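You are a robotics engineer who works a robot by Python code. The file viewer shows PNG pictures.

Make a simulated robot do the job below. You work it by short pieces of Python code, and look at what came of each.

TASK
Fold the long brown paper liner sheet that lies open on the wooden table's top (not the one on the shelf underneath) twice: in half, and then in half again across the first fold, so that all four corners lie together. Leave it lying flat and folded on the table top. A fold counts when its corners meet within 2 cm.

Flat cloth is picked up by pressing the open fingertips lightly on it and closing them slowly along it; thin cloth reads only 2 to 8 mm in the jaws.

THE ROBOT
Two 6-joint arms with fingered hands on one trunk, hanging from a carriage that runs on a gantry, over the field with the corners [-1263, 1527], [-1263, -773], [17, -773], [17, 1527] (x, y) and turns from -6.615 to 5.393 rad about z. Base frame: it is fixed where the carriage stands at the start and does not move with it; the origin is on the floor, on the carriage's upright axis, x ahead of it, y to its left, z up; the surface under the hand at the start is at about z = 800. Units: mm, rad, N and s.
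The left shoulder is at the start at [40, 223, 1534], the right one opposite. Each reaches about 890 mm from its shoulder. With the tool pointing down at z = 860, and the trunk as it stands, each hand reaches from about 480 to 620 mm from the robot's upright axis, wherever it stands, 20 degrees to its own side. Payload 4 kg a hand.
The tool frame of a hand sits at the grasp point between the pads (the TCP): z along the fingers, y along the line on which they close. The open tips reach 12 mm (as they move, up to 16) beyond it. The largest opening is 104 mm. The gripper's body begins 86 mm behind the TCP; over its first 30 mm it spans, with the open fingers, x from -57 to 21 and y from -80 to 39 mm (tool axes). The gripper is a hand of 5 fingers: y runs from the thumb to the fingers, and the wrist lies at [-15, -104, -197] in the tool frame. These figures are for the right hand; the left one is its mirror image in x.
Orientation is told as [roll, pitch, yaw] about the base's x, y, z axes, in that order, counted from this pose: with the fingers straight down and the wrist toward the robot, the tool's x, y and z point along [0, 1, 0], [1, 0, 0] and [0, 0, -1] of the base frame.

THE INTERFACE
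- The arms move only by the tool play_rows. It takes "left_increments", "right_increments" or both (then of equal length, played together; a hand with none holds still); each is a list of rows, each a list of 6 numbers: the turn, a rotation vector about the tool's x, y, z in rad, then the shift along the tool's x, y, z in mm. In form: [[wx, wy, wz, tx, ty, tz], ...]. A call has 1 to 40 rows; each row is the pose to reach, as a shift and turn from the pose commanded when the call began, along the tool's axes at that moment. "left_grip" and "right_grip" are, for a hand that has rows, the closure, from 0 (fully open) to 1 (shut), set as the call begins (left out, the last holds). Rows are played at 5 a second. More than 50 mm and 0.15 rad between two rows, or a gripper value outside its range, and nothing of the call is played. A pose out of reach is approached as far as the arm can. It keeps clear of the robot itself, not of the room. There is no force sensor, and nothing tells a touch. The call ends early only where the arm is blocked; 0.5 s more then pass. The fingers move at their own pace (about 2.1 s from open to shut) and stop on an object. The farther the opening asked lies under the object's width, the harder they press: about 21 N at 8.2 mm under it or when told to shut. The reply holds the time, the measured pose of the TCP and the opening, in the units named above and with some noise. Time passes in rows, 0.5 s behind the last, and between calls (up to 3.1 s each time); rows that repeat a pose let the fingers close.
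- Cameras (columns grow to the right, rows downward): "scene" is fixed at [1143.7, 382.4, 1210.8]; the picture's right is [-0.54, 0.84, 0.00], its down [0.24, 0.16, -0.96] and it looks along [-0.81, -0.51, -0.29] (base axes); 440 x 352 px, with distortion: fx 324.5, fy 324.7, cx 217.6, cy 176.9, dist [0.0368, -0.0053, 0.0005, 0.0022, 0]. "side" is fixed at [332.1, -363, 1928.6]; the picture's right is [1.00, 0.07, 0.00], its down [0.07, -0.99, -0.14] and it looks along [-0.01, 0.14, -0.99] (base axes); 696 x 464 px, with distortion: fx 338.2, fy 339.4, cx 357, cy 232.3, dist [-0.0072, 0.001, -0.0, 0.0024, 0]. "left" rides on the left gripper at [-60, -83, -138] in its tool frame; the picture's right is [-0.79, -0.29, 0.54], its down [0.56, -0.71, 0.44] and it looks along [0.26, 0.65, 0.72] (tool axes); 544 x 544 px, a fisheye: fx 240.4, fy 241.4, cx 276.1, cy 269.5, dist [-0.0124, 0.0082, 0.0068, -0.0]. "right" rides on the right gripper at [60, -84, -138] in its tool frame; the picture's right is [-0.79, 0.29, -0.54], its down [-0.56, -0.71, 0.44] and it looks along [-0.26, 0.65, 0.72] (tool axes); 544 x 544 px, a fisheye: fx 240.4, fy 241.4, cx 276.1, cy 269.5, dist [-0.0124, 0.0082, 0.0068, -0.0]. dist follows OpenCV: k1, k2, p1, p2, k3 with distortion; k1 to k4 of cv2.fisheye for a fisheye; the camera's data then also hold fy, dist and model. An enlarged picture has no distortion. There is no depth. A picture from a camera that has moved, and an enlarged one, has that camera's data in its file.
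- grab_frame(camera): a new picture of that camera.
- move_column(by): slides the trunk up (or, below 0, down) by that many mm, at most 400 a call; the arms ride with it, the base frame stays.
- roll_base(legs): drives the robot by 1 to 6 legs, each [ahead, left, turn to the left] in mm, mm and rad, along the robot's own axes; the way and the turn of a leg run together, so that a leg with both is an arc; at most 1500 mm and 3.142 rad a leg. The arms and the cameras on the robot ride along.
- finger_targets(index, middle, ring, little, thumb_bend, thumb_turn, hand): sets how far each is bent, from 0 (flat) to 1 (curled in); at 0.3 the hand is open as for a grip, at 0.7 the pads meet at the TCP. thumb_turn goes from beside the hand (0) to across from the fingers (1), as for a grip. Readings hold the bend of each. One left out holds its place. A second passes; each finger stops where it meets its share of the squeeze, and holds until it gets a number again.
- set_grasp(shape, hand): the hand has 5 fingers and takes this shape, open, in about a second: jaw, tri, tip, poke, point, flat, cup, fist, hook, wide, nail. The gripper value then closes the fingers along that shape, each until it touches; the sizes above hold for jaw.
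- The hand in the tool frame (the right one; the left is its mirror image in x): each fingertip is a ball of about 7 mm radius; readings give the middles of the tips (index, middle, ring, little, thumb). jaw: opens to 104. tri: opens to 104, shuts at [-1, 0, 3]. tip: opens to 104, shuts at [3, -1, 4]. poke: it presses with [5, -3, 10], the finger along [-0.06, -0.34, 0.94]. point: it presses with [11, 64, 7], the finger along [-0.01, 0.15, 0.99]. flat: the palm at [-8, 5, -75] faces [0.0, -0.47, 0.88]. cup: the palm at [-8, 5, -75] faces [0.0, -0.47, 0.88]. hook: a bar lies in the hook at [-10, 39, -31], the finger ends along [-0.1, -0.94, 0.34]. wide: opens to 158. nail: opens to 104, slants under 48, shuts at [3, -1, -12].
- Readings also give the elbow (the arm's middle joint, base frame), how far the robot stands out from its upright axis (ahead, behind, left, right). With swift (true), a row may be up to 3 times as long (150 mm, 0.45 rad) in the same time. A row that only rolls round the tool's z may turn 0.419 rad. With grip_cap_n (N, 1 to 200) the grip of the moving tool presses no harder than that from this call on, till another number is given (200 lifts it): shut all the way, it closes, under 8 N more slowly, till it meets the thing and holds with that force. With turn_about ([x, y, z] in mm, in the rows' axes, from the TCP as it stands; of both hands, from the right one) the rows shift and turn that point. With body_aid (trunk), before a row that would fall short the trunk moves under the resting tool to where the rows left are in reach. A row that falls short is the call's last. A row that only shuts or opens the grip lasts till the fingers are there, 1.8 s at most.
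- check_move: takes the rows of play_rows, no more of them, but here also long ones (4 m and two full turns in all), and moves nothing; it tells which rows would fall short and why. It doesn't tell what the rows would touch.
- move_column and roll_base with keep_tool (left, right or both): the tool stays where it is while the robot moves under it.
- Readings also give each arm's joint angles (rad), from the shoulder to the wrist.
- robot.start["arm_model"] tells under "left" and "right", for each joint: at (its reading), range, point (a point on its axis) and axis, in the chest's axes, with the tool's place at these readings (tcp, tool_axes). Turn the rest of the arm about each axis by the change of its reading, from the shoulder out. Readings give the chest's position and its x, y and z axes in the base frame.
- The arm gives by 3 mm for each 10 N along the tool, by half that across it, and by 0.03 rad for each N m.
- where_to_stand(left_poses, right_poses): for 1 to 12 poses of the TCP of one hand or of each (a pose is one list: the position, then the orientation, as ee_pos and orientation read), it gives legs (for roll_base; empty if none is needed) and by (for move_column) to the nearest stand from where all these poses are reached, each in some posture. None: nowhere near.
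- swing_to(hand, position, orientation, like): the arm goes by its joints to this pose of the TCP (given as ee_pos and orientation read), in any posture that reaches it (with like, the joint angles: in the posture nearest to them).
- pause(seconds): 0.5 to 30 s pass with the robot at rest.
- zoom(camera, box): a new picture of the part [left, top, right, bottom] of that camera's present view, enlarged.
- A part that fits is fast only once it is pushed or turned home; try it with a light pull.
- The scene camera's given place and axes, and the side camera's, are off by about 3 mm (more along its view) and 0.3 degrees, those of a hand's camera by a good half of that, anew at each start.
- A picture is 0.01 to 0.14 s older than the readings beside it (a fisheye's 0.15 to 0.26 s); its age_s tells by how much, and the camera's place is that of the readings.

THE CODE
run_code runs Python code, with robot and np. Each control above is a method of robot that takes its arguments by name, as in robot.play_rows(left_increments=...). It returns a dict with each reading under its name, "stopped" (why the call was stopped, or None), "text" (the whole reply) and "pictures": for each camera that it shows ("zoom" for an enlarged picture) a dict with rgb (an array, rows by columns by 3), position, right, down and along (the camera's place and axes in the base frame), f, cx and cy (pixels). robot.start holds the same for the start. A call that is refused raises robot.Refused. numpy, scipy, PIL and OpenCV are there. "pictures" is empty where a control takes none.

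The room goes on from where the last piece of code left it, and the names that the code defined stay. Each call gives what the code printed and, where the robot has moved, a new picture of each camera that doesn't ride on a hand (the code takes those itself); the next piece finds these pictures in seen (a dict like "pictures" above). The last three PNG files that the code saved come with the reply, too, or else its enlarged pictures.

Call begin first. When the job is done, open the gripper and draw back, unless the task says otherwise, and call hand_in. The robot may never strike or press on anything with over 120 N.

Request:
begin()

```text
The code runs in /workdir/runs/start0.
clock: 0.0
left_ee_pos: [634.8, -42.6, 980.7]
left_orientation: [0.0, -0.002, 0.0]
left_gripper_width: 103.5
left_shape: jaw
left_bend: [0.3, 0.3, 0.3, 0.3, 0.3, 0.98]
left_fingertips: [[-11.3, 58.4, 2.9], [10.0, 59.3, 3.4], [30.3, 59.0, 0.5], [55.0, 55.0, -18.1], [0.3, -58.6, 1.6]]
left_joint angles: [0.698, -0.318, 0.0, 0.574, 2.634, 0.695, -2.721]
left_elbow: [273.1, 113.8, 1304.4]
right_ee_pos: [351.4, -376.3, 1019.3]
right_orientation: [0.0, 0.0, 0.001]
right_gripper_width: 103.7
right_shape: jaw
right_bend: [0.3, 0.3, 0.3, 0.3, 0.3, 0.98]
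right_fingertips: [[10.9, 58.0, 2.6], [-9.8, 59.0, 3.8], [-30.2, 59.2, -0.5], [-55.1, 55.1, -17.9], [-0.1, -58.5, 2.0]]
right_joint angles: [-0.469, 0.49, 0.0, 2.042, 0.269, -0.895, 0.278]
right_elbow: [-68.6, -382.9, 1252.5]
trunk travel left (down, up): [-707.0, 93.0]
robot x, y, heading: [-2.1, 1.7, 0.001]
stands out: [711.0, 136.0, 293.0, 456.0]
chest position: [-0.2, -0.3, 1533.0]
chest axes: [[1.0, 0.0, 0.0], [0.0, 1.0, 0.0], [0.0, 0.0, 1.0]]
at 0 s; pictures: scene, side
```

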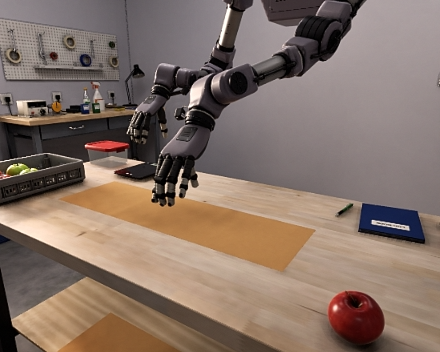

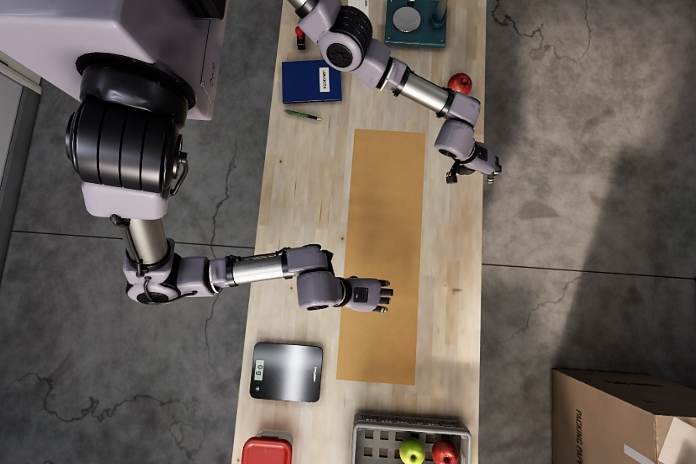

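```python
import json
s=robot.start
print(s.keys())
print(s['arm_model'])
for k,v in s['pictures'].items():
    print(k,{a:b for a,b in v.items() if a!='rgb'})
r=robot.zoom(camera='side',box=[280,100,500,400])
print({a:b for a,b in r['pictures']['zoom'].items() if a!='rgb'}, r['pictures']['zoom']['rgb'].shape)
r2=robot.zoom(camera='scene',box=[30,130,360,300])
```

```text
dict_keys(['stopped', 'text', 'clock', 'left_ee_pos', 'left_orientation', 'left_gripper_width', 'left_shape', 'left_bend', 'left_fingertips', 'left_joint angles', 'left_elbow', 'right_ee_pos', 'right_orientation', 'right_gripper_width', 'right_shape', 'right_bend', 'right_fingertips', 'right_joint angles', 'right_elbow', 'trunk travel left (down, up)', 'robot x, y, heading', 'stands out', 'chest position', 'chest axes', 'pictures', 'arm_model'])
{'left': {'at': [0.69778, -0.31678, 0.0, 0.57509, 2.63423, 0.69516, -2.72079], 'range': [[-1.15192, 2.96706], [-0.40143, 2.56563], [0.0, 0.0], [0.03491, 2.51327], [-2.86234, 2.86234], [-2.00713, 2.00713], [-3.00197, 3.00197]], 'point': [[40.0, 152.4, 0.0], [40.0, 223.0, 0.0], [103.0, 190.8, -75.2], [273.3, 115.8, -231.1], [355.7, 84.8, -285.3], [530.5, -27.2, -355.6], [563.6, -27.2, -399.5]], 'axis': [[0.0, -1.0, 0.0], [0.7663, 0.0, 0.6425], [0.0, 0.0, 0.0], [-0.2002, -0.9502, 0.2387], [-0.9291, 0.2614, 0.2616], [0.3261, 0.9128, 0.2458], [-0.6017, -0.0001, 0.7987]], 'slides': [False, False, False, False, False, False, False], 'tcp': [634.9, -42.2, -552.8], 'tool_axes': [[-0.0002, 1.0, 0.0], [1.0, 0.0002, -0.0001], [-0.0001, 0.0, -1.0]]}, 'right': {'at': [-0.46984, 0.49061, 0.0, 2.04116, 0.26878, -0.89588, 0.27663], 'range': [[-1.15192, 2.96706], [-0.40143, 2.56563], [0.0, 0.0], [0.03491, 2.51327], [-2.86234, 2.86234], [-2.00713, 2.00713], [-3.00197, 3.00197]],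 'point': [[40.0, -152.3, 0.0], [40.0, -223.0, 0.0], [-1.2, -271.6, -81.2], [-70.5, -385.1, -284.3], [27.5, -376.7, -316.4], [246.1, -392.1, -316.0], [279.2, -392.1, -360.0]], 'axis': [[0.0, -1.0, 0.0], [-0.8916, 0.0, 0.4528], [0.0, 0.0, 0.0], [0.2133, -0.8821, 0.4201], [0.9758, 0.2135, -0.0471], [0.2184, -0.9619, 0.1643], [0.6017, 0.0002, -0.7987]], 'slides': [False, False, False, False, False, False, False], 'tcp': [350.5, -377.0, -513.3], 'tool_axes': [[-0.0003, 1.0, 0.0001], [1.0, 0.0003, -0.0001], [-0.0001, 0.0001, -1.0]]}}
scene {'position': array([1143.7,  382.4, 1210.8]), 'right': array([-0.5373,  0.8434,  0.    ]), 'down': array([ 0.2449,  0.156 , -0.9569]), 'along': array([-0.8071, -0.5141, -0.2903]), 'f': 324.5, 'cx': 217.6, 'cy': 176.9, 'fy': 324.7, 'dist': array([ 0.0368, -0.0053,  0.0005,  0.0022,  0.    ]), 'model': 'radial', 'age_s': 0.029}
right {'position': array([ 266.7, -316.6, 1159.3]), 'right': array([ 0.2884, -0.7886,  0.5431]), 'down': array([-0.706 , -0.5582, -0.4357]), 'along': array([ 0.6469, -0.2577, -0.7177]), 'f': 240.4, 'cx': 276.1, 'cy': 269.5, 'fy': 241.4, 'dist': array([-0.0124,  0.0082,  0.0068, -0.    ]), 'model': 'fisheye', 'age_s': 0.207}
left {'position': array([ 550.8, -102.1, 1120.2]), 'right': array([-0.2894, -0.7884, -0.5428]), 'down': array([-0.7056,  0.5589, -0.4356]), 'along': array([ 0.6468,  0.257 , -0.7181]), 'f': 240.4, 'cx': 276.1, 'cy': 269.5, 'fy': 241.4, 'dist': array([-0.0124,  0.0082,  0.0068, -0.    ]), 'model': 'fisheye', 'age_s': 0.197}
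side {'position': array([ 332.1, -363. , 1928.6]), 'right': array([0.9976, 0.0695, 0.    ]), 'down': array([ 0.0688, -0.9877, -0.1404]), 'along': array([-0.0098,  0.1401, -0.9901]), 'f': 338.2, 'cx': 357.0, 'cy': 232.3, 'fy': 339.4, 'dist': array([-0.0072,  0.001 , -0.    ,  0.0024,  0.    ]), 'model': 'radial', 'age_s': 0.029}
{'position': array([ 332.1, -363. , 1928.6]), 'right': array([0.9976, 0.0695, 0.    ]), 'down': array([ 0.0688, -0.9877, -0.1404]), 'along': array([-0.0098,  0.1401, -0.9901]), 'f': 518.6, 'cx': 297.9, 'cy': 202.6, 'age_s': 0.029} (460, 696, 3)
at 0 s; pictures: 002_zoom.png, 003_zoom.png
```

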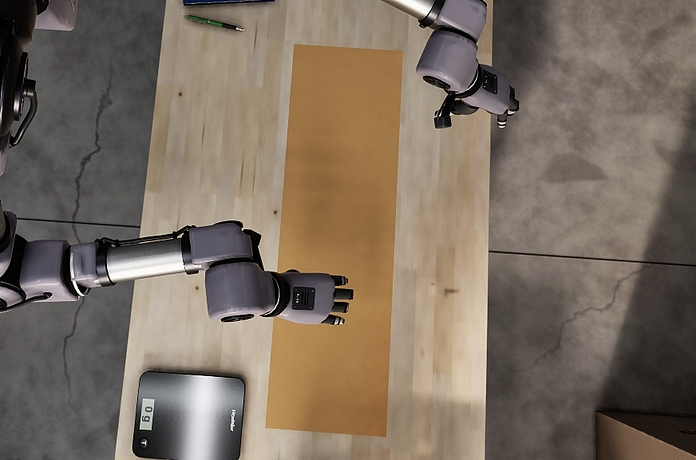

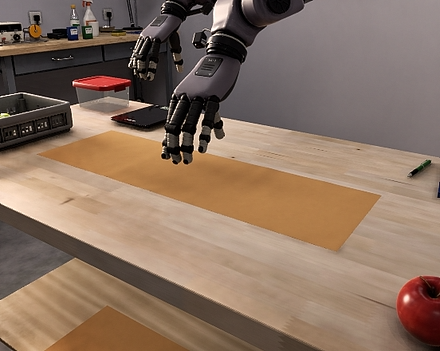

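```python
import cv2
from PIL import Image
from scipy.spatial.transform import Rotation as Rot
def ray(p,u,v):
    fy=p.get('fy',p['f'])
    K=np.array([[p['f'],0,p['cx']],[0,fy,p['cy']],[0,0,1.]])
    pt=np.array([[[u,v]]],float)
    m=p.get('model')
    if m=='fisheye':
        x,y=(u-p['cx'])/p['f'],(v-p['cy'])/fy
        rd=np.hypot(x,y); th=rd; k=p['dist']
        for _ in range(20):
            th=rd/(1+k[0]*th**2+k[1]*th**4+k[2]*th**6+k[3]*th**8)
        s=np.sin(th)/max(rd,1e-9)
        d=x*s*p['right']+y*s*p['down']+np.cos(th)*p['along']
        return d/np.linalg.norm(d)
    elif m=='radial':
        x,y=cv2.undistortPoints(pt,K,np.array(p['dist']))[0,0]
    else:
        x,y=(u-p['cx'])/p['f'],(v-p['cy'])/fy
    d=x*np.array(p['right'])+y*np.array(p['down'])+np.array(p['along'])
    return d/np.linalg.norm(d)
def onz(p,u,v,z):
    d=ray(p,u,v); o=np.array(p['position']); return o+d*(z-o[2])/d[2]
def proj(p,X):
    X=np.atleast_2d(np.array(X,float))-p['position']
    c=np.stack([X@p['right'],X@p['down'],X@p['along']],1)
    fy=p.get('fy',p['f']); m=p.get('model')
    if m=='fisheye':
        r=np.hypot(c[:,0],c[:,1]); th=np.arctan2(r,c[:,2]); k=p['dist']
        rd=th*(1+k[0]*th**2+k[1]*th**4+k[2]*th**6+k[3]*th**8)
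        return np.stack([p['cx']+p['f']*rd*c[:,0]/r,p['cy']+fy*rd*c[:,1]/r],1)
    K=np.array([[p['f'],0,p['cx']],[0,fy,p['cy']],[0,0,1.]])
    dist=np.array(p['dist']) if m=='radial' else np.zeros(5)
    return cv2.projectPoints(c,np.zeros(3),np.zeros(3),K,dist)[0][:,0]
def tri(*obs):
    A=np.zeros((3,3));b=np.zeros(3)
    for p,u,v in obs:
        d=ray(p,u,v);M=np.eye(3)-np.outer(d,d);A+=M;b+=M@p['position']
    X=np.linalg.solve(A,b)
    return X,[np.linalg.norm(np.cross(X-p['position'],ray(p,u,v))) for p,u,v in obs]
zs=r['pictures']['zoom']; zc=r2['pictures']['zoom']
cs=[(294,44),(402,51.5),(386,436.5),(265.5,428)]
cc=[(381.5,196),(339,250.5),(37,153.5),(110,131)]
for a,b in zip(cs,cc):
    print(tri((zs,*a),(zc,*b)), onz(zs,*a,800),onz(zc,*b,800))
for c in ['left','right']:
    Image.fromarray(s['pictures'][c]['rgb']).save(f'{c}.png')
```

```text
(array([286.12238659, 164.80951532, 797.64050375]), [np.float64(0.4653854473980304), np.float64(0.4653854473979927)]) [286.41223179 163.2390833  800.        ] [290.44938516 166.33589521 800.        ]
(array([533.47114053, 164.81860352, 800.30812306]), [np.float64(2.734607120247995), np.float64(2.7346071202480977)]) [534.71366624 162.33863936 800.        ] [530.4742649  166.48012836 800.        ]
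(array([ 534.74481598, -675.85893742,  802.62539604]), [np.float64(1.4418318346614196), np.float64(1.4418318346613006)]) [ 536.41237889 -677.51788762  800.        ] [ 530.34763929 -680.73979852  800.        ]
(array([ 287.18710457, -679.38413201,  797.42361768]), [np.float64(0.717522842086905), np.float64(0.7175228420868733)]) [ 286.76444824 -678.16359641  800.        ] [ 292.82612564 -673.51500898  800.        ]
at 0 s; pictures: left.png, right.png
```

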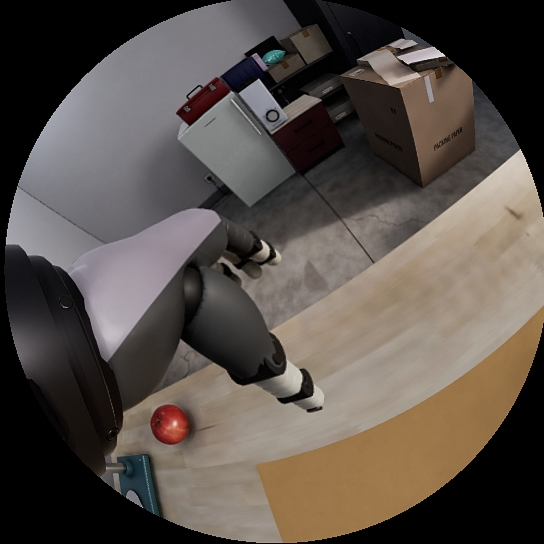

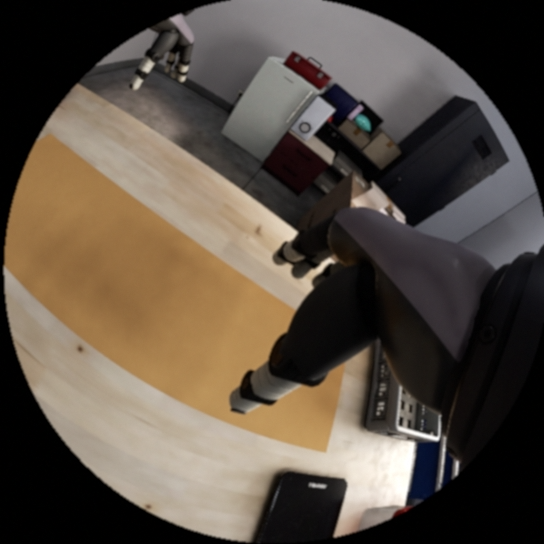

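```python
import time
R0=np.array([[0,1,0],[1,0,0],[0,0,-1.]]).T
def rpy2R(o): return Rot.from_euler('xyz',o).as_matrix()@R0
def R2rpy(R): return Rot.from_matrix(R@R0.T).as_euler('xyz')
AM=s['arm_model']
def fk(h,q,full=False):
    m=AM[h]; R=np.eye(3); t=np.zeros(3); pts=[];axs=[]
    for i in range(7):
        a=np.array(m['axis'][i]); p=np.array(m['point'][i])
        pts.append(R@p+t); axs.append(R@a)
        if np.linalg.norm(a)<.5: continue
        Ri=Rot.from_rotvec(a/np.linalg.norm(a)*(q[i]-m['at'][i])).as_matrix()
        t=t+R@(p-Ri@p); R=R@Ri
    P=R@np.array(m['tcp'])+t; RR=R@np.array(m['tool_axes']).T
    if full: return P,RR,np.array(pts),np.array(axs)
    return P,RR
def ik(h,P,R,q0,it=60):
    q=np.array(q0,float); rg=np.array(AM[h]['range'])
    for _ in range(it):
        p,r_,pts,axs=fk(h,q,True)
        e=np.r_[(P-p)/300,Rot.from_matrix(R@r_.T).as_rotvec()]
        if np.linalg.norm(e)<1e-3: break
        J=np.vstack([np.cross(axs,p-pts).T/300,axs.T])
        dq=J.T@np.linalg.solve(J@J.T+1e-3*np.eye(6),e)
        n=np.abs(dq).max()
        if n>.4: dq*=.4/n
        q=np.clip(q+dq,rg[:,0],rg[:,1])
    return q,np.linalg.norm(e)
print(fk('left',s['left_joint angles'],True))
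sd=s['pictures']['side']
for uv in [(283,0),(233,463),(486,0),(479,463),(460,83),(287,110),(321,119),(283,62),(342,100),(253,343),(323,347),(319,402),(355,415),(470,425)]:
    print(uv,onz(sd,*uv,800).round())
robot.zoom(camera='scene',box=[250,210,330,280])
robot.zoom(camera='side',box=[335,110,445,180])
```

```text
(array([ 634.47300369,  -43.17344227, -552.82590601]), array([[ 1.11173913e-03,  9.99999155e-01, -7.09438699e-04],
       [ 9.99999310e-01, -1.11204291e-03, -4.27925518e-04],
       [-4.28734079e-04, -7.08962468e-04, -9.99999662e-01]]), array([[  40.        ,  152.4       ,    0.        ],
       [  40.        ,  223.        ,    0.        ],
       [ 102.99124925,  190.68033933,  -75.15598481],
       [ 273.26663014,  115.40115989, -230.94828181],
       [ 355.58996171,   84.27629493, -285.19320655],
       [ 530.21296939,  -27.95207567, -355.5688275 ],
       [ 563.28618133,  -28.01428986, -399.48896845]]), array([[ 0.        , -1.        ,  0.        ],
       [ 0.76615863,  0.        ,  0.64266857],
       [ 0.        ,  0.        ,  0.        ],
       [-0.20099736, -0.94981921,  0.23954393],
       [-0.92861276,  0.26255782,  0.26216991],
       [ 0.32729374,  0.91256239,  0.24509463],
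       [-0.60121274,  0.00103132,  0.79906618]]))
(283, 0) [-19. 652. 800.]
(233, 463) [ -13. -946.  800.]
(486, 0) [740. 703. 800.]
(479, 463) [ 744. -891.  800.]
(460, 83) [652. 362. 800.]
(287, 110) [ 41. 217. 800.]
(321, 119) [165. 191. 800.]
(283, 62) [  8. 400. 800.]
(342, 100) [234. 267. 800.]
(253, 343) [  10. -586.  800.]
(323, 347) [ 237. -582.  800.]
(319, 402) [ 238. -749.  800.]
(355, 415) [ 354. -779.  800.]
(470, 425) [ 714. -783.  800.]
at 0 s; pictures: 004_zoom.png, 005_zoom.png
```

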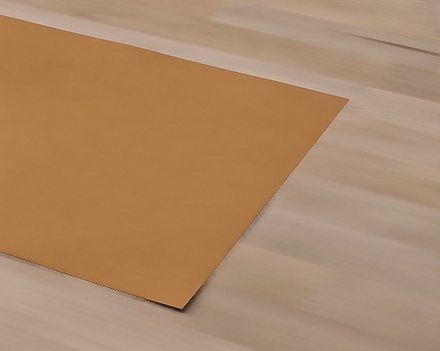

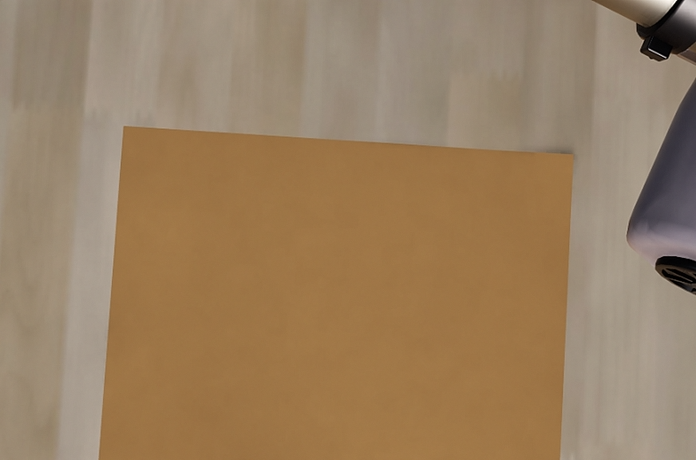

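```python
def Z(cam,box): return robot.zoom(camera=cam,box=list(map(int,box)))['pictures']['zoom']
def mosaic(ims,name,cols=2,size=None):
    ims=[Image.fromarray(i['rgb'] if isinstance(i,dict) else i) for i in ims]
    if size: ims=[i.resize((size,int(size*i.height/i.width)),Image.LANCZOS) for i in ims]
    w=max(i.width for i in ims);h=max(i.height for i in ims)
    rows=(len(ims)+cols-1)//cols
    M=Image.new('RGB',(w*cols,h*rows))
    for k,i in enumerate(ims): M.paste(i,((k%cols)*w,(k//cols)*h))
    M.save(name)
a=Z('scene',[250,245,310,293]);b=Z('scene',[50,175,120,231]);c=Z('side',[320,340,436,417]);d=Z('left',[230,420,330,520])
mosaic([a,b,c,d],'m.png')
```

```text
at 0 s; pictures: m.png
```

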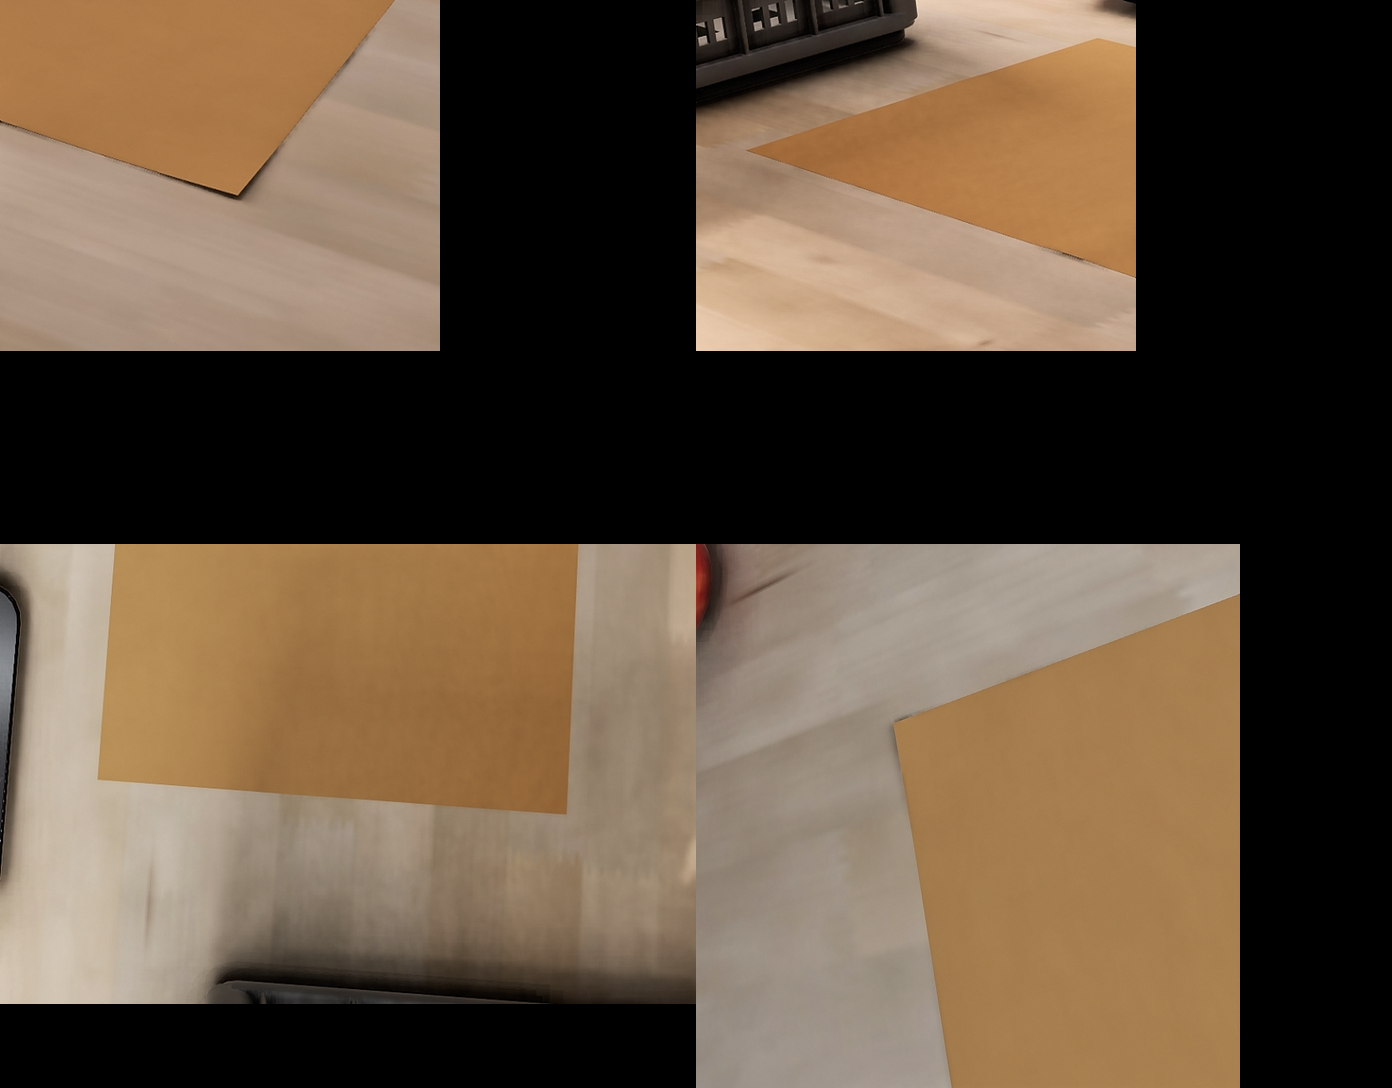

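```python
from scipy.spatial.transform import Slerp
last=dict(s)
CMD={}
def sync(h=None):
    for k in ([h] if h else ['left','right']):
        CMD[k]=(np.array(last[k+'_ee_pos'],float),rpy2R(last[k+'_orientation']))
sync()
def upd(r):
    for k,v in r.items():
        if k!='pictures': last[k]=v
    if r.get('stopped'): print('STOPPED:',r['stopped'])
    return r
def st(hs=('left','right')):
    for h in hs:
        print(h,np.round(last[h+'_ee_pos'],1),np.round(last[h+'_orientation'],3),'w',last[h+'_gripper_width'],'err',np.round(np.array(last[h+'_ee_pos'])-CMD[h][0],1),'q',last[h+'_joint angles'])
def rows_for(h,poses):
    P0,Rr=CMD[h]
    return [list(map(float,np.r_[Rot.from_matrix(Rr.T@R).as_rotvec(),Rr.T@(np.array(P)-P0)])) for P,R in poses]
def interp(A,B,n):
    sl=Slerp([0,1],Rot.from_matrix([A[1],B[1]]))
    return [(np.array(A[0])+(np.array(B[0])-A[0])*t,sl(t).as_matrix()) for t in np.arange(1,n+1)/n]
def nsteps(A,B,v=30,w=.1):
    return max(1,int(np.ceil(max(np.linalg.norm(np.array(B[0])-A[0])/v,Rot.from_matrix(A[1].T@B[1]).magnitude()/w))))
def play(L=None,Rt=None,lg=None,rg=None,**kw):
    n=len(L if L is not None else Rt); r=None
    for i in range(0,n,40):
        a=dict(kw)
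        if L is not None:
            a['left_increments']=rows_for('left',L[i:i+40])
            if lg is not None: a['left_grip']=float(lg)
        if Rt is not None:
            a['right_increments']=rows_for('right',Rt[i:i+40])
            if rg is not None: a['right_grip']=float(rg)
        r=upd(robot.play_rows(**a))
        if r['stopped']:
            print(r['text'][:600]); sync(); return r
        if L is not None: CMD['left']=(np.array(L[i:i+40][-1][0],float),L[i:i+40][-1][1])
        if Rt is not None: CMD['right']=(np.array(Rt[i:i+40][-1][0],float),Rt[i:i+40][-1][1])
    return r
def pose(h,p=None,o=None):
    P=CMD[h][0] if p is None else np.array(p,float)
    R=CMD[h][1] if o is None else (np.array(o) if np.ndim(o)==2 else rpy2R(o))
    return (P,R)
def go(L=None,Rt=None,v=30,w=.1,lg=None,rg=None,n=None,**kw):
    if n is None: n=max(nsteps(CMD['left'],L,v,w) if L is not None else 1,nsteps(CMD['right'],Rt,v,w) if Rt is not None else 1)
    return play(interp(CMD['left'],L,n) if L is not None else None,interp(CMD['right'],Rt,n) if Rt is not None else None,lg,rg,**kw)
def go1(h,p=None,o=None,g=None,**kw):
    if h=='left': return go(L=pose(h,p,o),lg=g,**kw)
    return go(Rt=pose(h,p,o),rg=g,**kw)
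FT={}
for g in [0.1,.2,.3,.4,.5,.6,.7,.8,.9,1.0,0]:
    r=go1('right',g=g,n=1)
    FT[g]=np.array(last['right_fingertips'])
    print(g,last['right_gripper_width'],last['right_fingertips'],last['right_bend'],last['clock'])
print(r['text'])
print(r['pictures'].keys())
```

```text
0.1 95.1 [[10.3, 49.6, 6.7], [-10.7, 54.0, 3.3], [-30.8, 54.9, 0.5], [-52.8, 47.9, -15.2], [-0.6, -54.6, 2.9]] [0.35, 0.34, 0.34, 0.37, 0.34, 0.98] 1.1
0.2 88.1 [[9.5, 47.3, 5.6], [-9.8, 49.1, 3.9], [-29.7, 49.3, -0.2], [-52.9, 46.9, -15.0], [-0.1, -49.4, 3.1]] [0.36, 0.38, 0.38, 0.4, 0.38, 0.99] 2.6
0.3 73.6 [[9.2, 42.4, 3.5], [-10.6, 43.2, 3.6], [-29.5, 44.1, -0.4], [-51.9, 42.1, -11.5], [0.7, -44.5, 3.3]] [0.42, 0.42, 0.42, 0.43, 0.42, 0.99] 4.1
0.4 62.4 [[9.5, 39.2, 4.0], [-10.0, 38.2, 3.5], [-29.1, 38.6, 0.2], [-50.8, 37.9, -12.1], [-0.2, -38.4, 2.8]] [0.45, 0.46, 0.46, 0.46, 0.47, 1.0] 5.2
0.5 51.4 [[9.1, 33.3, 4.0], [-9.9, 33.2, 4.2], [-29.6, 33.0, 0.1], [-50.6, 33.6, -12.3], [0.0, -32.8, 3.2]] [0.5, 0.5, 0.5, 0.5, 0.51, 1.0] 6.2
0.6 41.4 [[7.8, 27.8, 4.1], [-11.1, 28.1, 3.5], [-27.3, 28.7, -0.6], [-49.5, 28.8, -11.7], [-0.1, -27.9, 3.1]] [0.54, 0.54, 0.54, 0.54, 0.53, 1.0] 7.3
0.7 31.9 [[7.2, 21.9, 3.7], [-9.8, 21.9, 3.1], [-28.0, 23.0, 0.0], [-48.0, 24.7, -12.0], [0.0, -24.3, 3.8]] [0.59, 0.59, 0.58, 0.58, 0.58, 1.0] 8.4
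0.8 22.5 [[6.2, 19.1, 3.1], [-10.2, 15.9, 3.3], [-26.8, 18.3, -0.4], [-47.0, 18.3, -11.5], [0.2, -14.6, 1.9]] [0.61, 0.63, 0.62, 0.62, 0.62, 1.0] 9.6
0.9 10.0 [[6.8, 12.6, 3.9], [-9.9, 11.4, 4.2], [-26.7, 12.6, -0.3], [-45.8, 12.9, -11.5], [0.3, -13.2, 2.0]] [0.65, 0.66, 0.66, 0.66, 0.66, 1.0] 10.4
1.0 0.1 [[6.6, 4.5, 3.8], [-9.9, 5.7, 2.8], [-26.6, 3.9, 0.5], [-43.9, 4.8, -12.3], [-1.3, -4.2, 2.8]] [0.7, 0.71, 0.71, 0.71, 0.7, 1.0] 11.3
0 97.1 [[11.6, 58.0, 2.7], [-10.7, 58.9, 3.4], [-31.1, 58.8, -0.7], [-53.7, 50.8, -15.4], [-0.4, -59.8, 2.7]] [0.31, 0.3, 0.3, 0.33, 0.33, 0.98] 16.6
clock: 16.6
left_ee_pos: [634.8, -42.6, 980.7]
left_orientation: [0.0, -0.002, 0.0]
left_gripper_width: 103.5
left_shape: jaw
left_bend: [0.3, 0.3, 0.3, 0.3, 0.3, 0.98]
left_fingertips: [[-11.3, 58.4, 2.9], [10.0, 59.3, 3.4], [30.3, 59.0, 0.5], [55.0, 55.0, -18.1], [0.3, -58.6, 1.6]]
left_joint angles: [0.698, -0.318, 0.0, 0.574, 2.634, 0.695, -2.721]
left_elbow: [273.1, 113.8, 1304.4]
right_ee_pos: [351.4, -376.3, 1019.3]
right_orientation: [0.0, 0.0, 0.001]
right_gripper_width: 97.1
right_shape: jaw
right_bend: [0.31, 0.3, 0.3, 0.33, 0.33, 0.98]
right_fingertips: [[11.6, 58.0, 2.7], [-10.7, 58.9, 3.4], [-31.1, 58.8, -0.7], [-53.7, 50.8, -15.4], [-0.4, -59.8, 2.7]]
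right_joint angles: [-0.469, 0.49, 0.0, 2.042, 0.269, -0.895, 0.276]
right_elbow: [-68.6, -382.9, 1252.5]
right joints allow a turn about the tool's z of: [2.094, -2.094]
trunk travel left (down, up): [-707.0, 93.0]
robot x, y, heading: [-2.1, 1.7, 0.001]
stands out: [711.0, 136.0, 293.0, 456.0]
chest position: [-0.2, -0.3, 1533.0]
chest axes: [[1.0, 0.0, 0.0], [0.0, 1.0, 0.0], [0.0, 0.0, 1.0]]
dict_keys([])
at 17 s; pictures: scene, side
```

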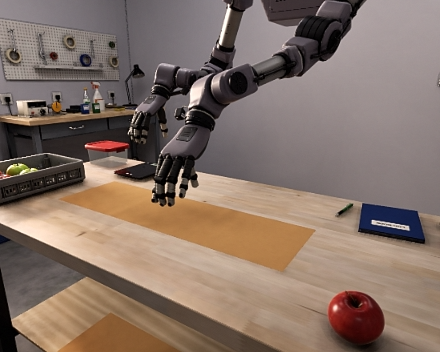

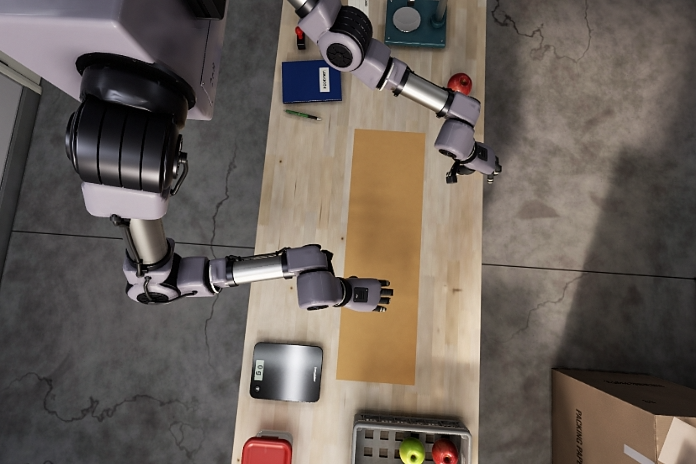

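```python
def margin(h,q):
    rg=np.array(AM[h]['range']); idx=[0,1,3,4,5,6]
    return min(min(q[i]-rg[i,0],rg[i,1]-q[i]) for i in idx)
QN={'left':[0,.3,0,1.6,-.27,-.9,-.28],'right':[0,.3,0,1.6,.27,-.9,.28]}
def reach(h,P,R,base=(0,0,0),cz=1533,q0=None):
    Rb=Rot.from_euler('z',base[2]).as_matrix()
    Pc=Rb.T@(np.array(P,float)-[base[0],base[1],cz]); Rc=Rb.T@R
    q,e=ik(h,Pc,Rc,QN[h] if q0 is None else q0)
    return q,e
for cz in [1533,1450,1380,1300]:
    print('cz',cz)
    for P,o in [((520,140,811),(0,0,0)),((520,140,811),(0,.5,0)),((410,140,930),(0,0,0)),((300,140,815),(0,0,0)),((300,140,815),(0,-.6,0)),((520,0,811),(0,0,0)),((300,0,815),(0,-.6,0))]:
        q,e=reach('left',P,rpy2R(o),(0,-257,0),cz)
        print(P,o,q.round(2),round(e,3),round(margin('left',q),2))
```

```text
cz 1533
(520, 140, 811) (0, 0, 0) [ 0.62  0.23  0.    0.18  0.98 -0.26 -0.96] 0.027 0.14
(520, 140, 811) (0, 0.5, 0) [ 0.77  0.17  0.    0.03  0.2  -0.67 -0.27] 0.206 0.0
(410, 140, 930) (0, 0, 0) [-0.2   0.35  0.    1.59  0.34 -0.74  0.01] 0.001 0.75
(300, 140, 815) (0, 0, 0) [-0.33  0.29  0.    1.32  0.47 -0.36 -0.2 ] 0.0 0.69
(300, 140, 815) (0, -0.6, 0) [-0.19  0.21  0.    0.58 -0.04  0.86  0.23] 0.001 0.55
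(520, 0, 811) (0, 0, 0) [ 0.36 -0.02  0.    0.54 -0.08 -0.25  0.07] 0.0 0.38
(300, 0, 815) (0, -0.6, 0) [-0.32 -0.02  0.    0.89  0.    0.67 -0.02] 0.0 0.38
cz 1450
(520, 140, 811) (0, 0, 0) [ 0.21  0.25  0.    1.06  0.38 -0.65 -0.2 ] 0.0 0.65
(520, 140, 811) (0, 0.5, 0) [ 0.72  0.2   0.    0.32  0.21 -0.91 -0.24] 0.016 0.29
(410, 140, 930) (0, 0, 0) [-0.26  0.47  0.    1.87  0.35 -0.94  0.17] 0.001 0.64
(300, 140, 815) (0, 0, 0) [-0.49  0.38  0.    1.67  0.31 -0.53  0.08] 0.0 0.66
(300, 140, 815) (0, -0.6, 0) [-0.52  0.28  0.    1.29  0.12  0.47  0.17] 0.0 0.64
(520, 0, 811) (0, 0, 0) [ 0.16 -0.03  0.    1.16 -0.04 -0.67  0.02] 0.0 0.37
(300, 0, 815) (0, -0.6, 0) [-0.55 -0.03  0.    1.42 -0.02  0.37 -0.01] 0.001 0.37
cz 1380
(520, 140, 811) (0, 0, 0) [ 0.13  0.3   0.    1.37  0.34 -0.87 -0.08] 0.0 0.7
(520, 140, 811) (0, 0.5, 0) [ 0.52  0.23  0.    0.91  0.22 -1.3  -0.15] 0.0 0.63
(410, 140, 930) (0, 0, 0) [-0.29  0.62  0.    2.07  0.4  -1.07  0.32] 0.0 0.44
(300, 140, 815) (0, 0, 0) [-0.6   0.51  0.    1.92  0.26 -0.66  0.28] 0.0 0.55
(300, 140, 815) (0, -0.6, 0) [-0.71  0.42  0.    1.75  0.72  0.23 -0.31] 0.0 0.45
(520, 0, 811) (0, 0, 0) [ 0.11 -0.03  0.    1.46 -0.04 -0.92  0.  ] 0.001 0.37
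(300, 0, 815) (0, -0.6, 0) [-0.68 -0.04  0.    1.74 -0.08  0.19  0.04] 0.0 0.36
cz 1300
(520, 140, 811) (0, 0, 0) [ 0.11  0.36  0.    1.63  0.35 -1.09  0.03] 0.0 0.77
(520, 140, 811) (0, 0.5, 0) [ 0.48  0.27  0.    1.22  0.25 -1.57 -0.09] 0.0 0.44
(410, 140, 930) (0, 0, 0) [-0.34  0.92  0.    2.26  0.51 -1.12  0.6 ] 0.0 0.26
(300, 140, 815) (0, 0, 0) [-0.75  0.78  0.    2.16  0.18 -0.72  0.63] 0.0 0.35
(300, 140, 815) (0, -0.6, 0) [-0.84  0.45  0.    2.01  0.52  0.08 -0.11] 0.284 0.31
(520, 0, 811) (0, 0, 0) [ 0.11 -0.04  0.    1.71 -0.04 -1.17 -0.01] 0.0 0.36
(300, 0, 815) (0, -0.6, 0) [-0.79 -0.04  0.    1.99 -0.41  0.04  0.38] 0.001 0.36
at 17 s; pictures: none, as the robot has not moved
```

```python
q,e=reach('left',(420,330,1060),rpy2R((0,0,0)));print(q,e)
go1('right',(420,-330,1060),(0,0,0))
r=upd(robot.swing_to(hand='left',position=[420,330,1060],orientation=[0,0,0],like=list(map(float,q))));sync('left');st()
r=upd(robot.roll_base(legs=[[0,-257,0]]))
r=upd(robot.move_column(by=-80));sync();print(r['text'])
```

```text
[-0.19763507  0.26381804  0.          2.0445801   0.18794902 -1.18991723
  0.12820703] 0.0003089266027696846
left [ 420.9  330.1 1060.2] [ 0.    -0.002  0.   ] w 103.9 err [0. 0. 0.] q [-0.199, 0.265, 0.0, 2.044, 0.19, -1.187, 0.129]
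right [ 419.9 -330.6 1061.8] [0.    0.    0.001] w 97.1 err [-0.1 -0.6  1.8] q [-0.197, 0.269, 0.0, 2.044, 0.192, -1.189, 0.131]
clock: 27.4
left_ee_pos: [419.4, 72.1, 979.4]
left_orientation: [0.0, -0.002, 0.0]
left_gripper_width: 103.9
left_shape: jaw
left_bend: [0.3, 0.3, 0.3, 0.3, 0.3, 0.98]
left_fingertips: [[-11.3, 58.4, 2.9], [10.0, 59.3, 3.4], [30.3, 59.0, 0.5], [55.0, 55.0, -18.1], [0.3, -58.6, 1.6]]
left_joint angles: [-0.197, 0.265, 0.0, 2.044, 0.19, -1.189, 0.127]
left_elbow: [4.0, 55.5, 1122.9]
right_ee_pos: [421.3, -588.5, 981.2]
right_orientation: [0.0, 0.0, 0.002]
right_gripper_width: 97.1
right_shape: jaw
right_bend: [0.31, 0.3, 0.3, 0.33, 0.33, 0.98]
right_fingertips: [[11.6, 58.0, 2.7], [-10.7, 58.9, 3.4], [-31.1, 58.8, -0.7], [-53.7, 50.8, -15.4], [-0.4, -59.8, 2.7]]
right_joint angles: [-0.197, 0.269, 0.0, 2.046, 0.192, -1.19, 0.131]
right_elbow: [6.1, -571.5, 1121.9]
trunk travel left (down, up): [-627.0, 173.0]
robot x, y, heading: [0.4, -257.6, 0.001]
stands out: [496.0, 94.0, 393.0, 393.0]
chest position: [0.7, -258.5, 1453.7]
chest axes: [[1.0, 0.0016, 0.0001], [-0.0016, 1.0, 0.0], [-0.0001, 0.0, 1.0]]
at 27 s; pictures: scene, side
```

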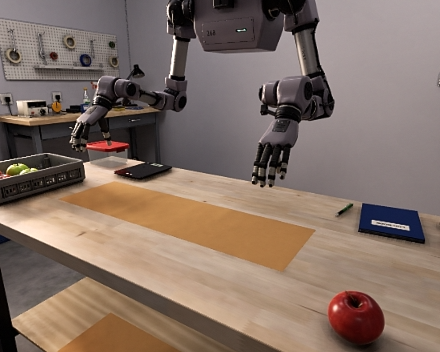

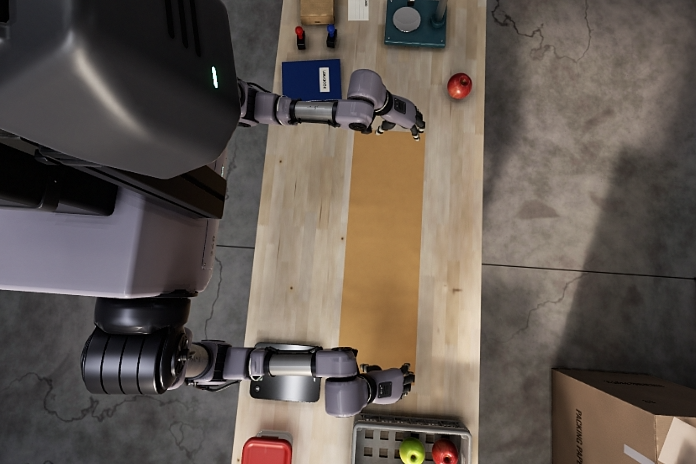

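```python
go1('left',(590,100,860),(0,0,0),g=.5)
go1('left',(590,100,822),v=15)
for z in [819,817,815,813,812,811,810,809,808]:
    go1('left',(590,100,z),n=2)
    p=np.array(last['left_ee_pos'])
    print(z,p,last['left_orientation'],last['left_gripper_width'],np.array(last['left_fingertips'])[:,2],last['left_bend'])
    if p[2]-z>2.5: break
a=Z('scene',[200,200,300,280]);b=robot.grab_frame(camera='left')['pictures']['left']
mosaic([a,b],'m.png')
go1('left',(590,100,840),v=15)
```

```text
819 [590.3 100.1 820.2] [0.0, -0.004, 0.0] 51.8 [  4.3   4.   -0.2 -12.2   2.7] [0.5, 0.5, 0.5, 0.5, 0.5, 1.0]
817 [591.3  99.7 816.8] [-0.001, -0.002, 0.0] 51.8 [  4.3   4.   -0.2 -12.2   2.7] [0.5, 0.5, 0.5, 0.5, 0.5, 1.0]
815 [588.5 100.4 814.5] [-0.001, -0.002, 0.0] 51.8 [  4.3   4.   -0.2 -12.2   2.7] [0.5, 0.5, 0.5, 0.5, 0.5, 1.0]
813 [589.7 100.5 813.6] [-0.001, -0.002, 0.0] 51.8 [  4.3   4.   -0.2 -12.2   2.7] [0.5, 0.5, 0.5, 0.5, 0.5, 1.0]
812 [591.3 100.6 812.9] [-0.001, -0.004, 0.0] 51.8 [  4.3   4.   -0.2 -12.2   2.7] [0.5, 0.5, 0.5, 0.5, 0.5, 1.0]
811 [589.7 100.8 811.5] [0.0, -0.004, 0.0] 51.9 [  4.3   4.   -0.2 -12.2   2.7] [0.5, 0.5, 0.5, 0.5, 0.5, 1.0]
810 [590.3 100.2 811.9] [0.0, -0.004, -0.001] 51.6 [  4.1   4.   -0.2 -12.2   2.7] [0.51, 0.5, 0.5, 0.5, 0.5, 1.0]
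809 [591.6  98.8 812.6] [0.0, -0.003, -0.001] 52.7 [  3.4   4.   -0.2 -12.2   4.6] [0.5, 0.5, 0.5, 0.5, 0.52, 1.0]
at 41 s; pictures: scene, side, m.png
```

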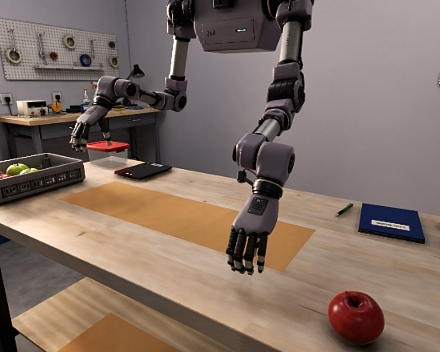

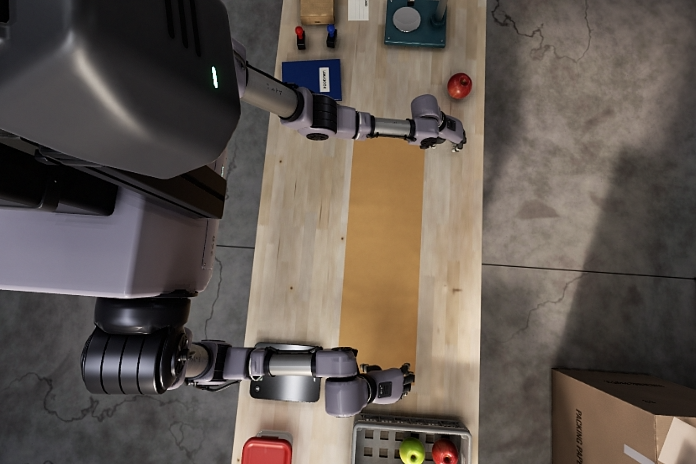

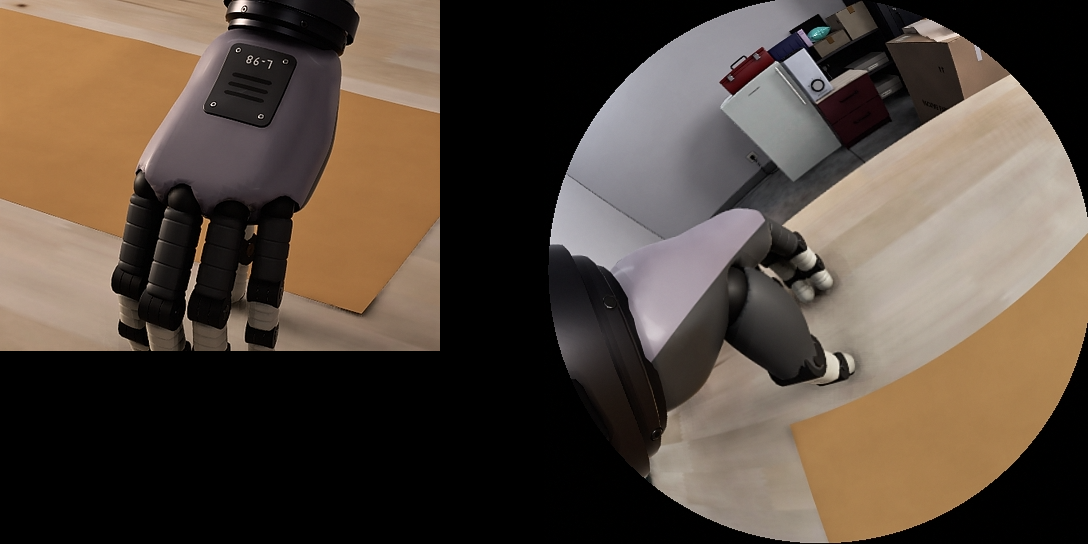

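```python
def G(cam): return robot.grab_frame(camera=cam)['pictures'][cam]
def zat(cam,X,half,pic=None):
    p=pic if pic is not None else (s['pictures'][cam] if cam in('scene','side') else G(cam))
    u,v=proj(p,X)[0]; H,W=p['rgb'].shape[:2]
    hw=half; hh=half*H/W
    u=np.clip(u,hw,W-hw); v=np.clip(v,hh,H-hh)
    return Z(cam,[u-hw,v-hh,u+hw,v+hh])
go1('left',(494,125,835),v=25)
go1('left',(494,125,811),v=6)
ims=[Z('left',[170,200,400,430])]
x=494
for g in [.6,.7,.8,.9,1.0]:
    x-=5.2
    go1('left',(x,125,811),g=g,n=2)
    print(g,last['left_ee_pos'],last['left_gripper_width'],last['left_fingertips'])
    ims.append(Z('left',[170,200,400,430]))
mosaic(ims,'m.png',3)
a=zat('scene',(480,130,820),50)
Image.fromarray(a['rgb']).save('a.png')
```

```text
0.6 [488.1, 125.4, 810.4] 29.2 [[-7.3, 17.3, 2.1], [9.6, 22.0, 3.1], [28.0, 22.3, -0.1], [47.8, 21.9, -11.9], [-1.8, -7.2, -1.9]]
0.7 [484.0, 124.8, 811.2] 32.8 [[-8.6, 22.6, 4.2], [10.0, 23.1, 3.8], [28.6, 23.3, 0.3], [47.5, 23.5, -12.3], [-0.1, -24.2, 3.5]]
0.8 [479.8, 122.8, 810.8] 18.9 [[-6.7, 12.1, 1.8], [10.3, 11.7, 2.0], [27.0, 14.6, 1.2], [46.8, 14.7, -11.4], [-1.5, -0.7, -2.9]]
0.9 [474.5, 123.6, 812.2] 10.8 [[-5.7, 9.8, 3.4], [10.0, 9.7, 4.1], [25.5, 8.0, -0.2], [44.7, 7.9, -12.0], [-0.5, -3.7, -0.3]]
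1.0 [469.5, 125.0, 812.9] 4.5 [[-5.6, 8.7, 2.7], [10.1, 7.2, 3.1], [25.8, 6.9, 1.4], [43.9, 6.2, -11.9], [-0.2, -5.3, 1.1]]
at 52 s; pictures: scene, side, m.png, a.png
```

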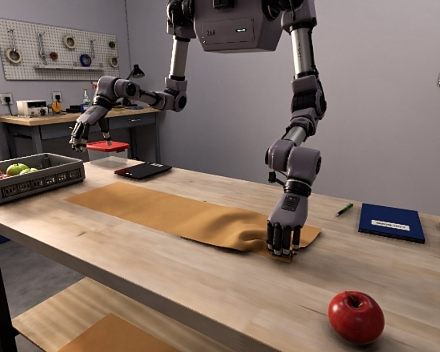

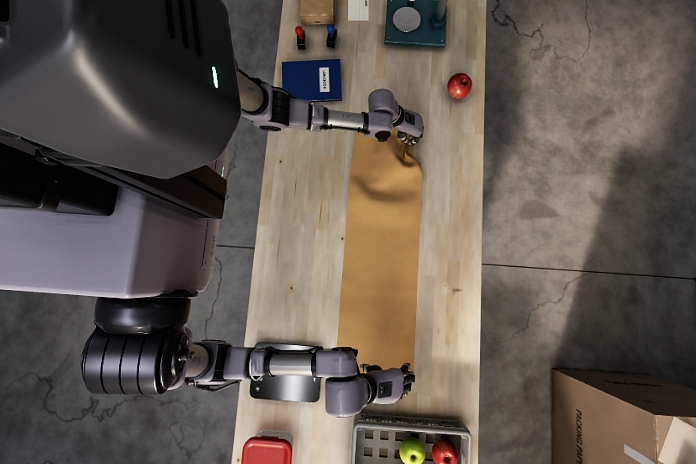

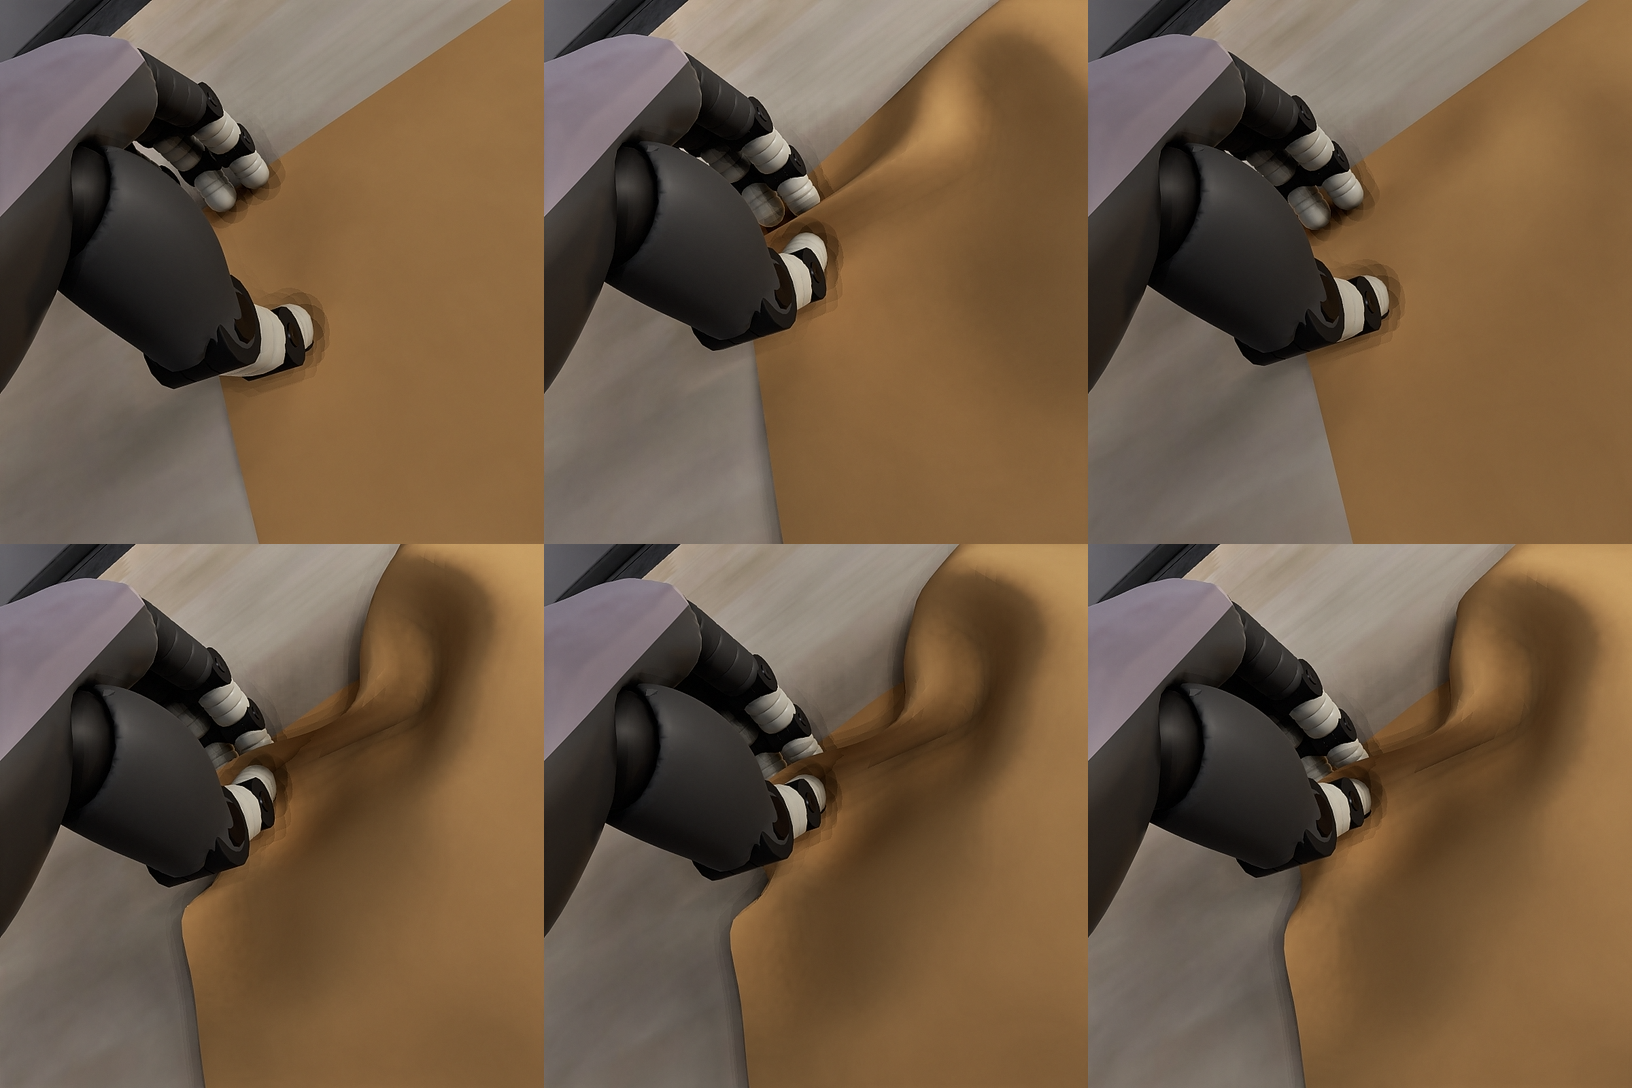

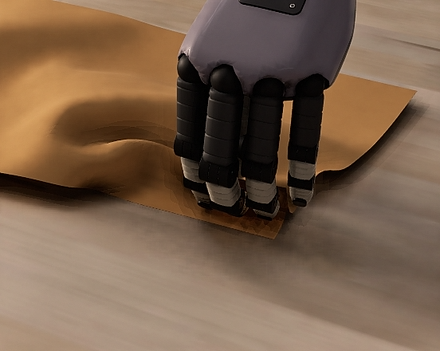

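```python
go1('left',(472,125,840),v=6)
a=zat('scene',(450,50,830),90);b=G('left')
go1('left',(460,120,890),v=10)
c=zat('scene',(450,50,830),90);d=G('left')
st(['left']);print(last['left_fingertips'])
mosaic([a,b,c,d],'m.png',2,size=600)
```

```text
left [459.5 120.8 890.2] [-0.001 -0.001  0.   ] w 3.6 err [-0.5  0.8  0.2] q [-0.068, 0.302, 0.0, 1.613, 0.295, -0.897, 0.014]
[[-5.6, 8.7, 2.7], [10.1, 7.2, 3.1], [26.5, 4.2, 0.6], [43.2, 5.0, -12.8], [-0.2, -5.3, 1.1]]
at 58 s; pictures: scene, side, m.png
```

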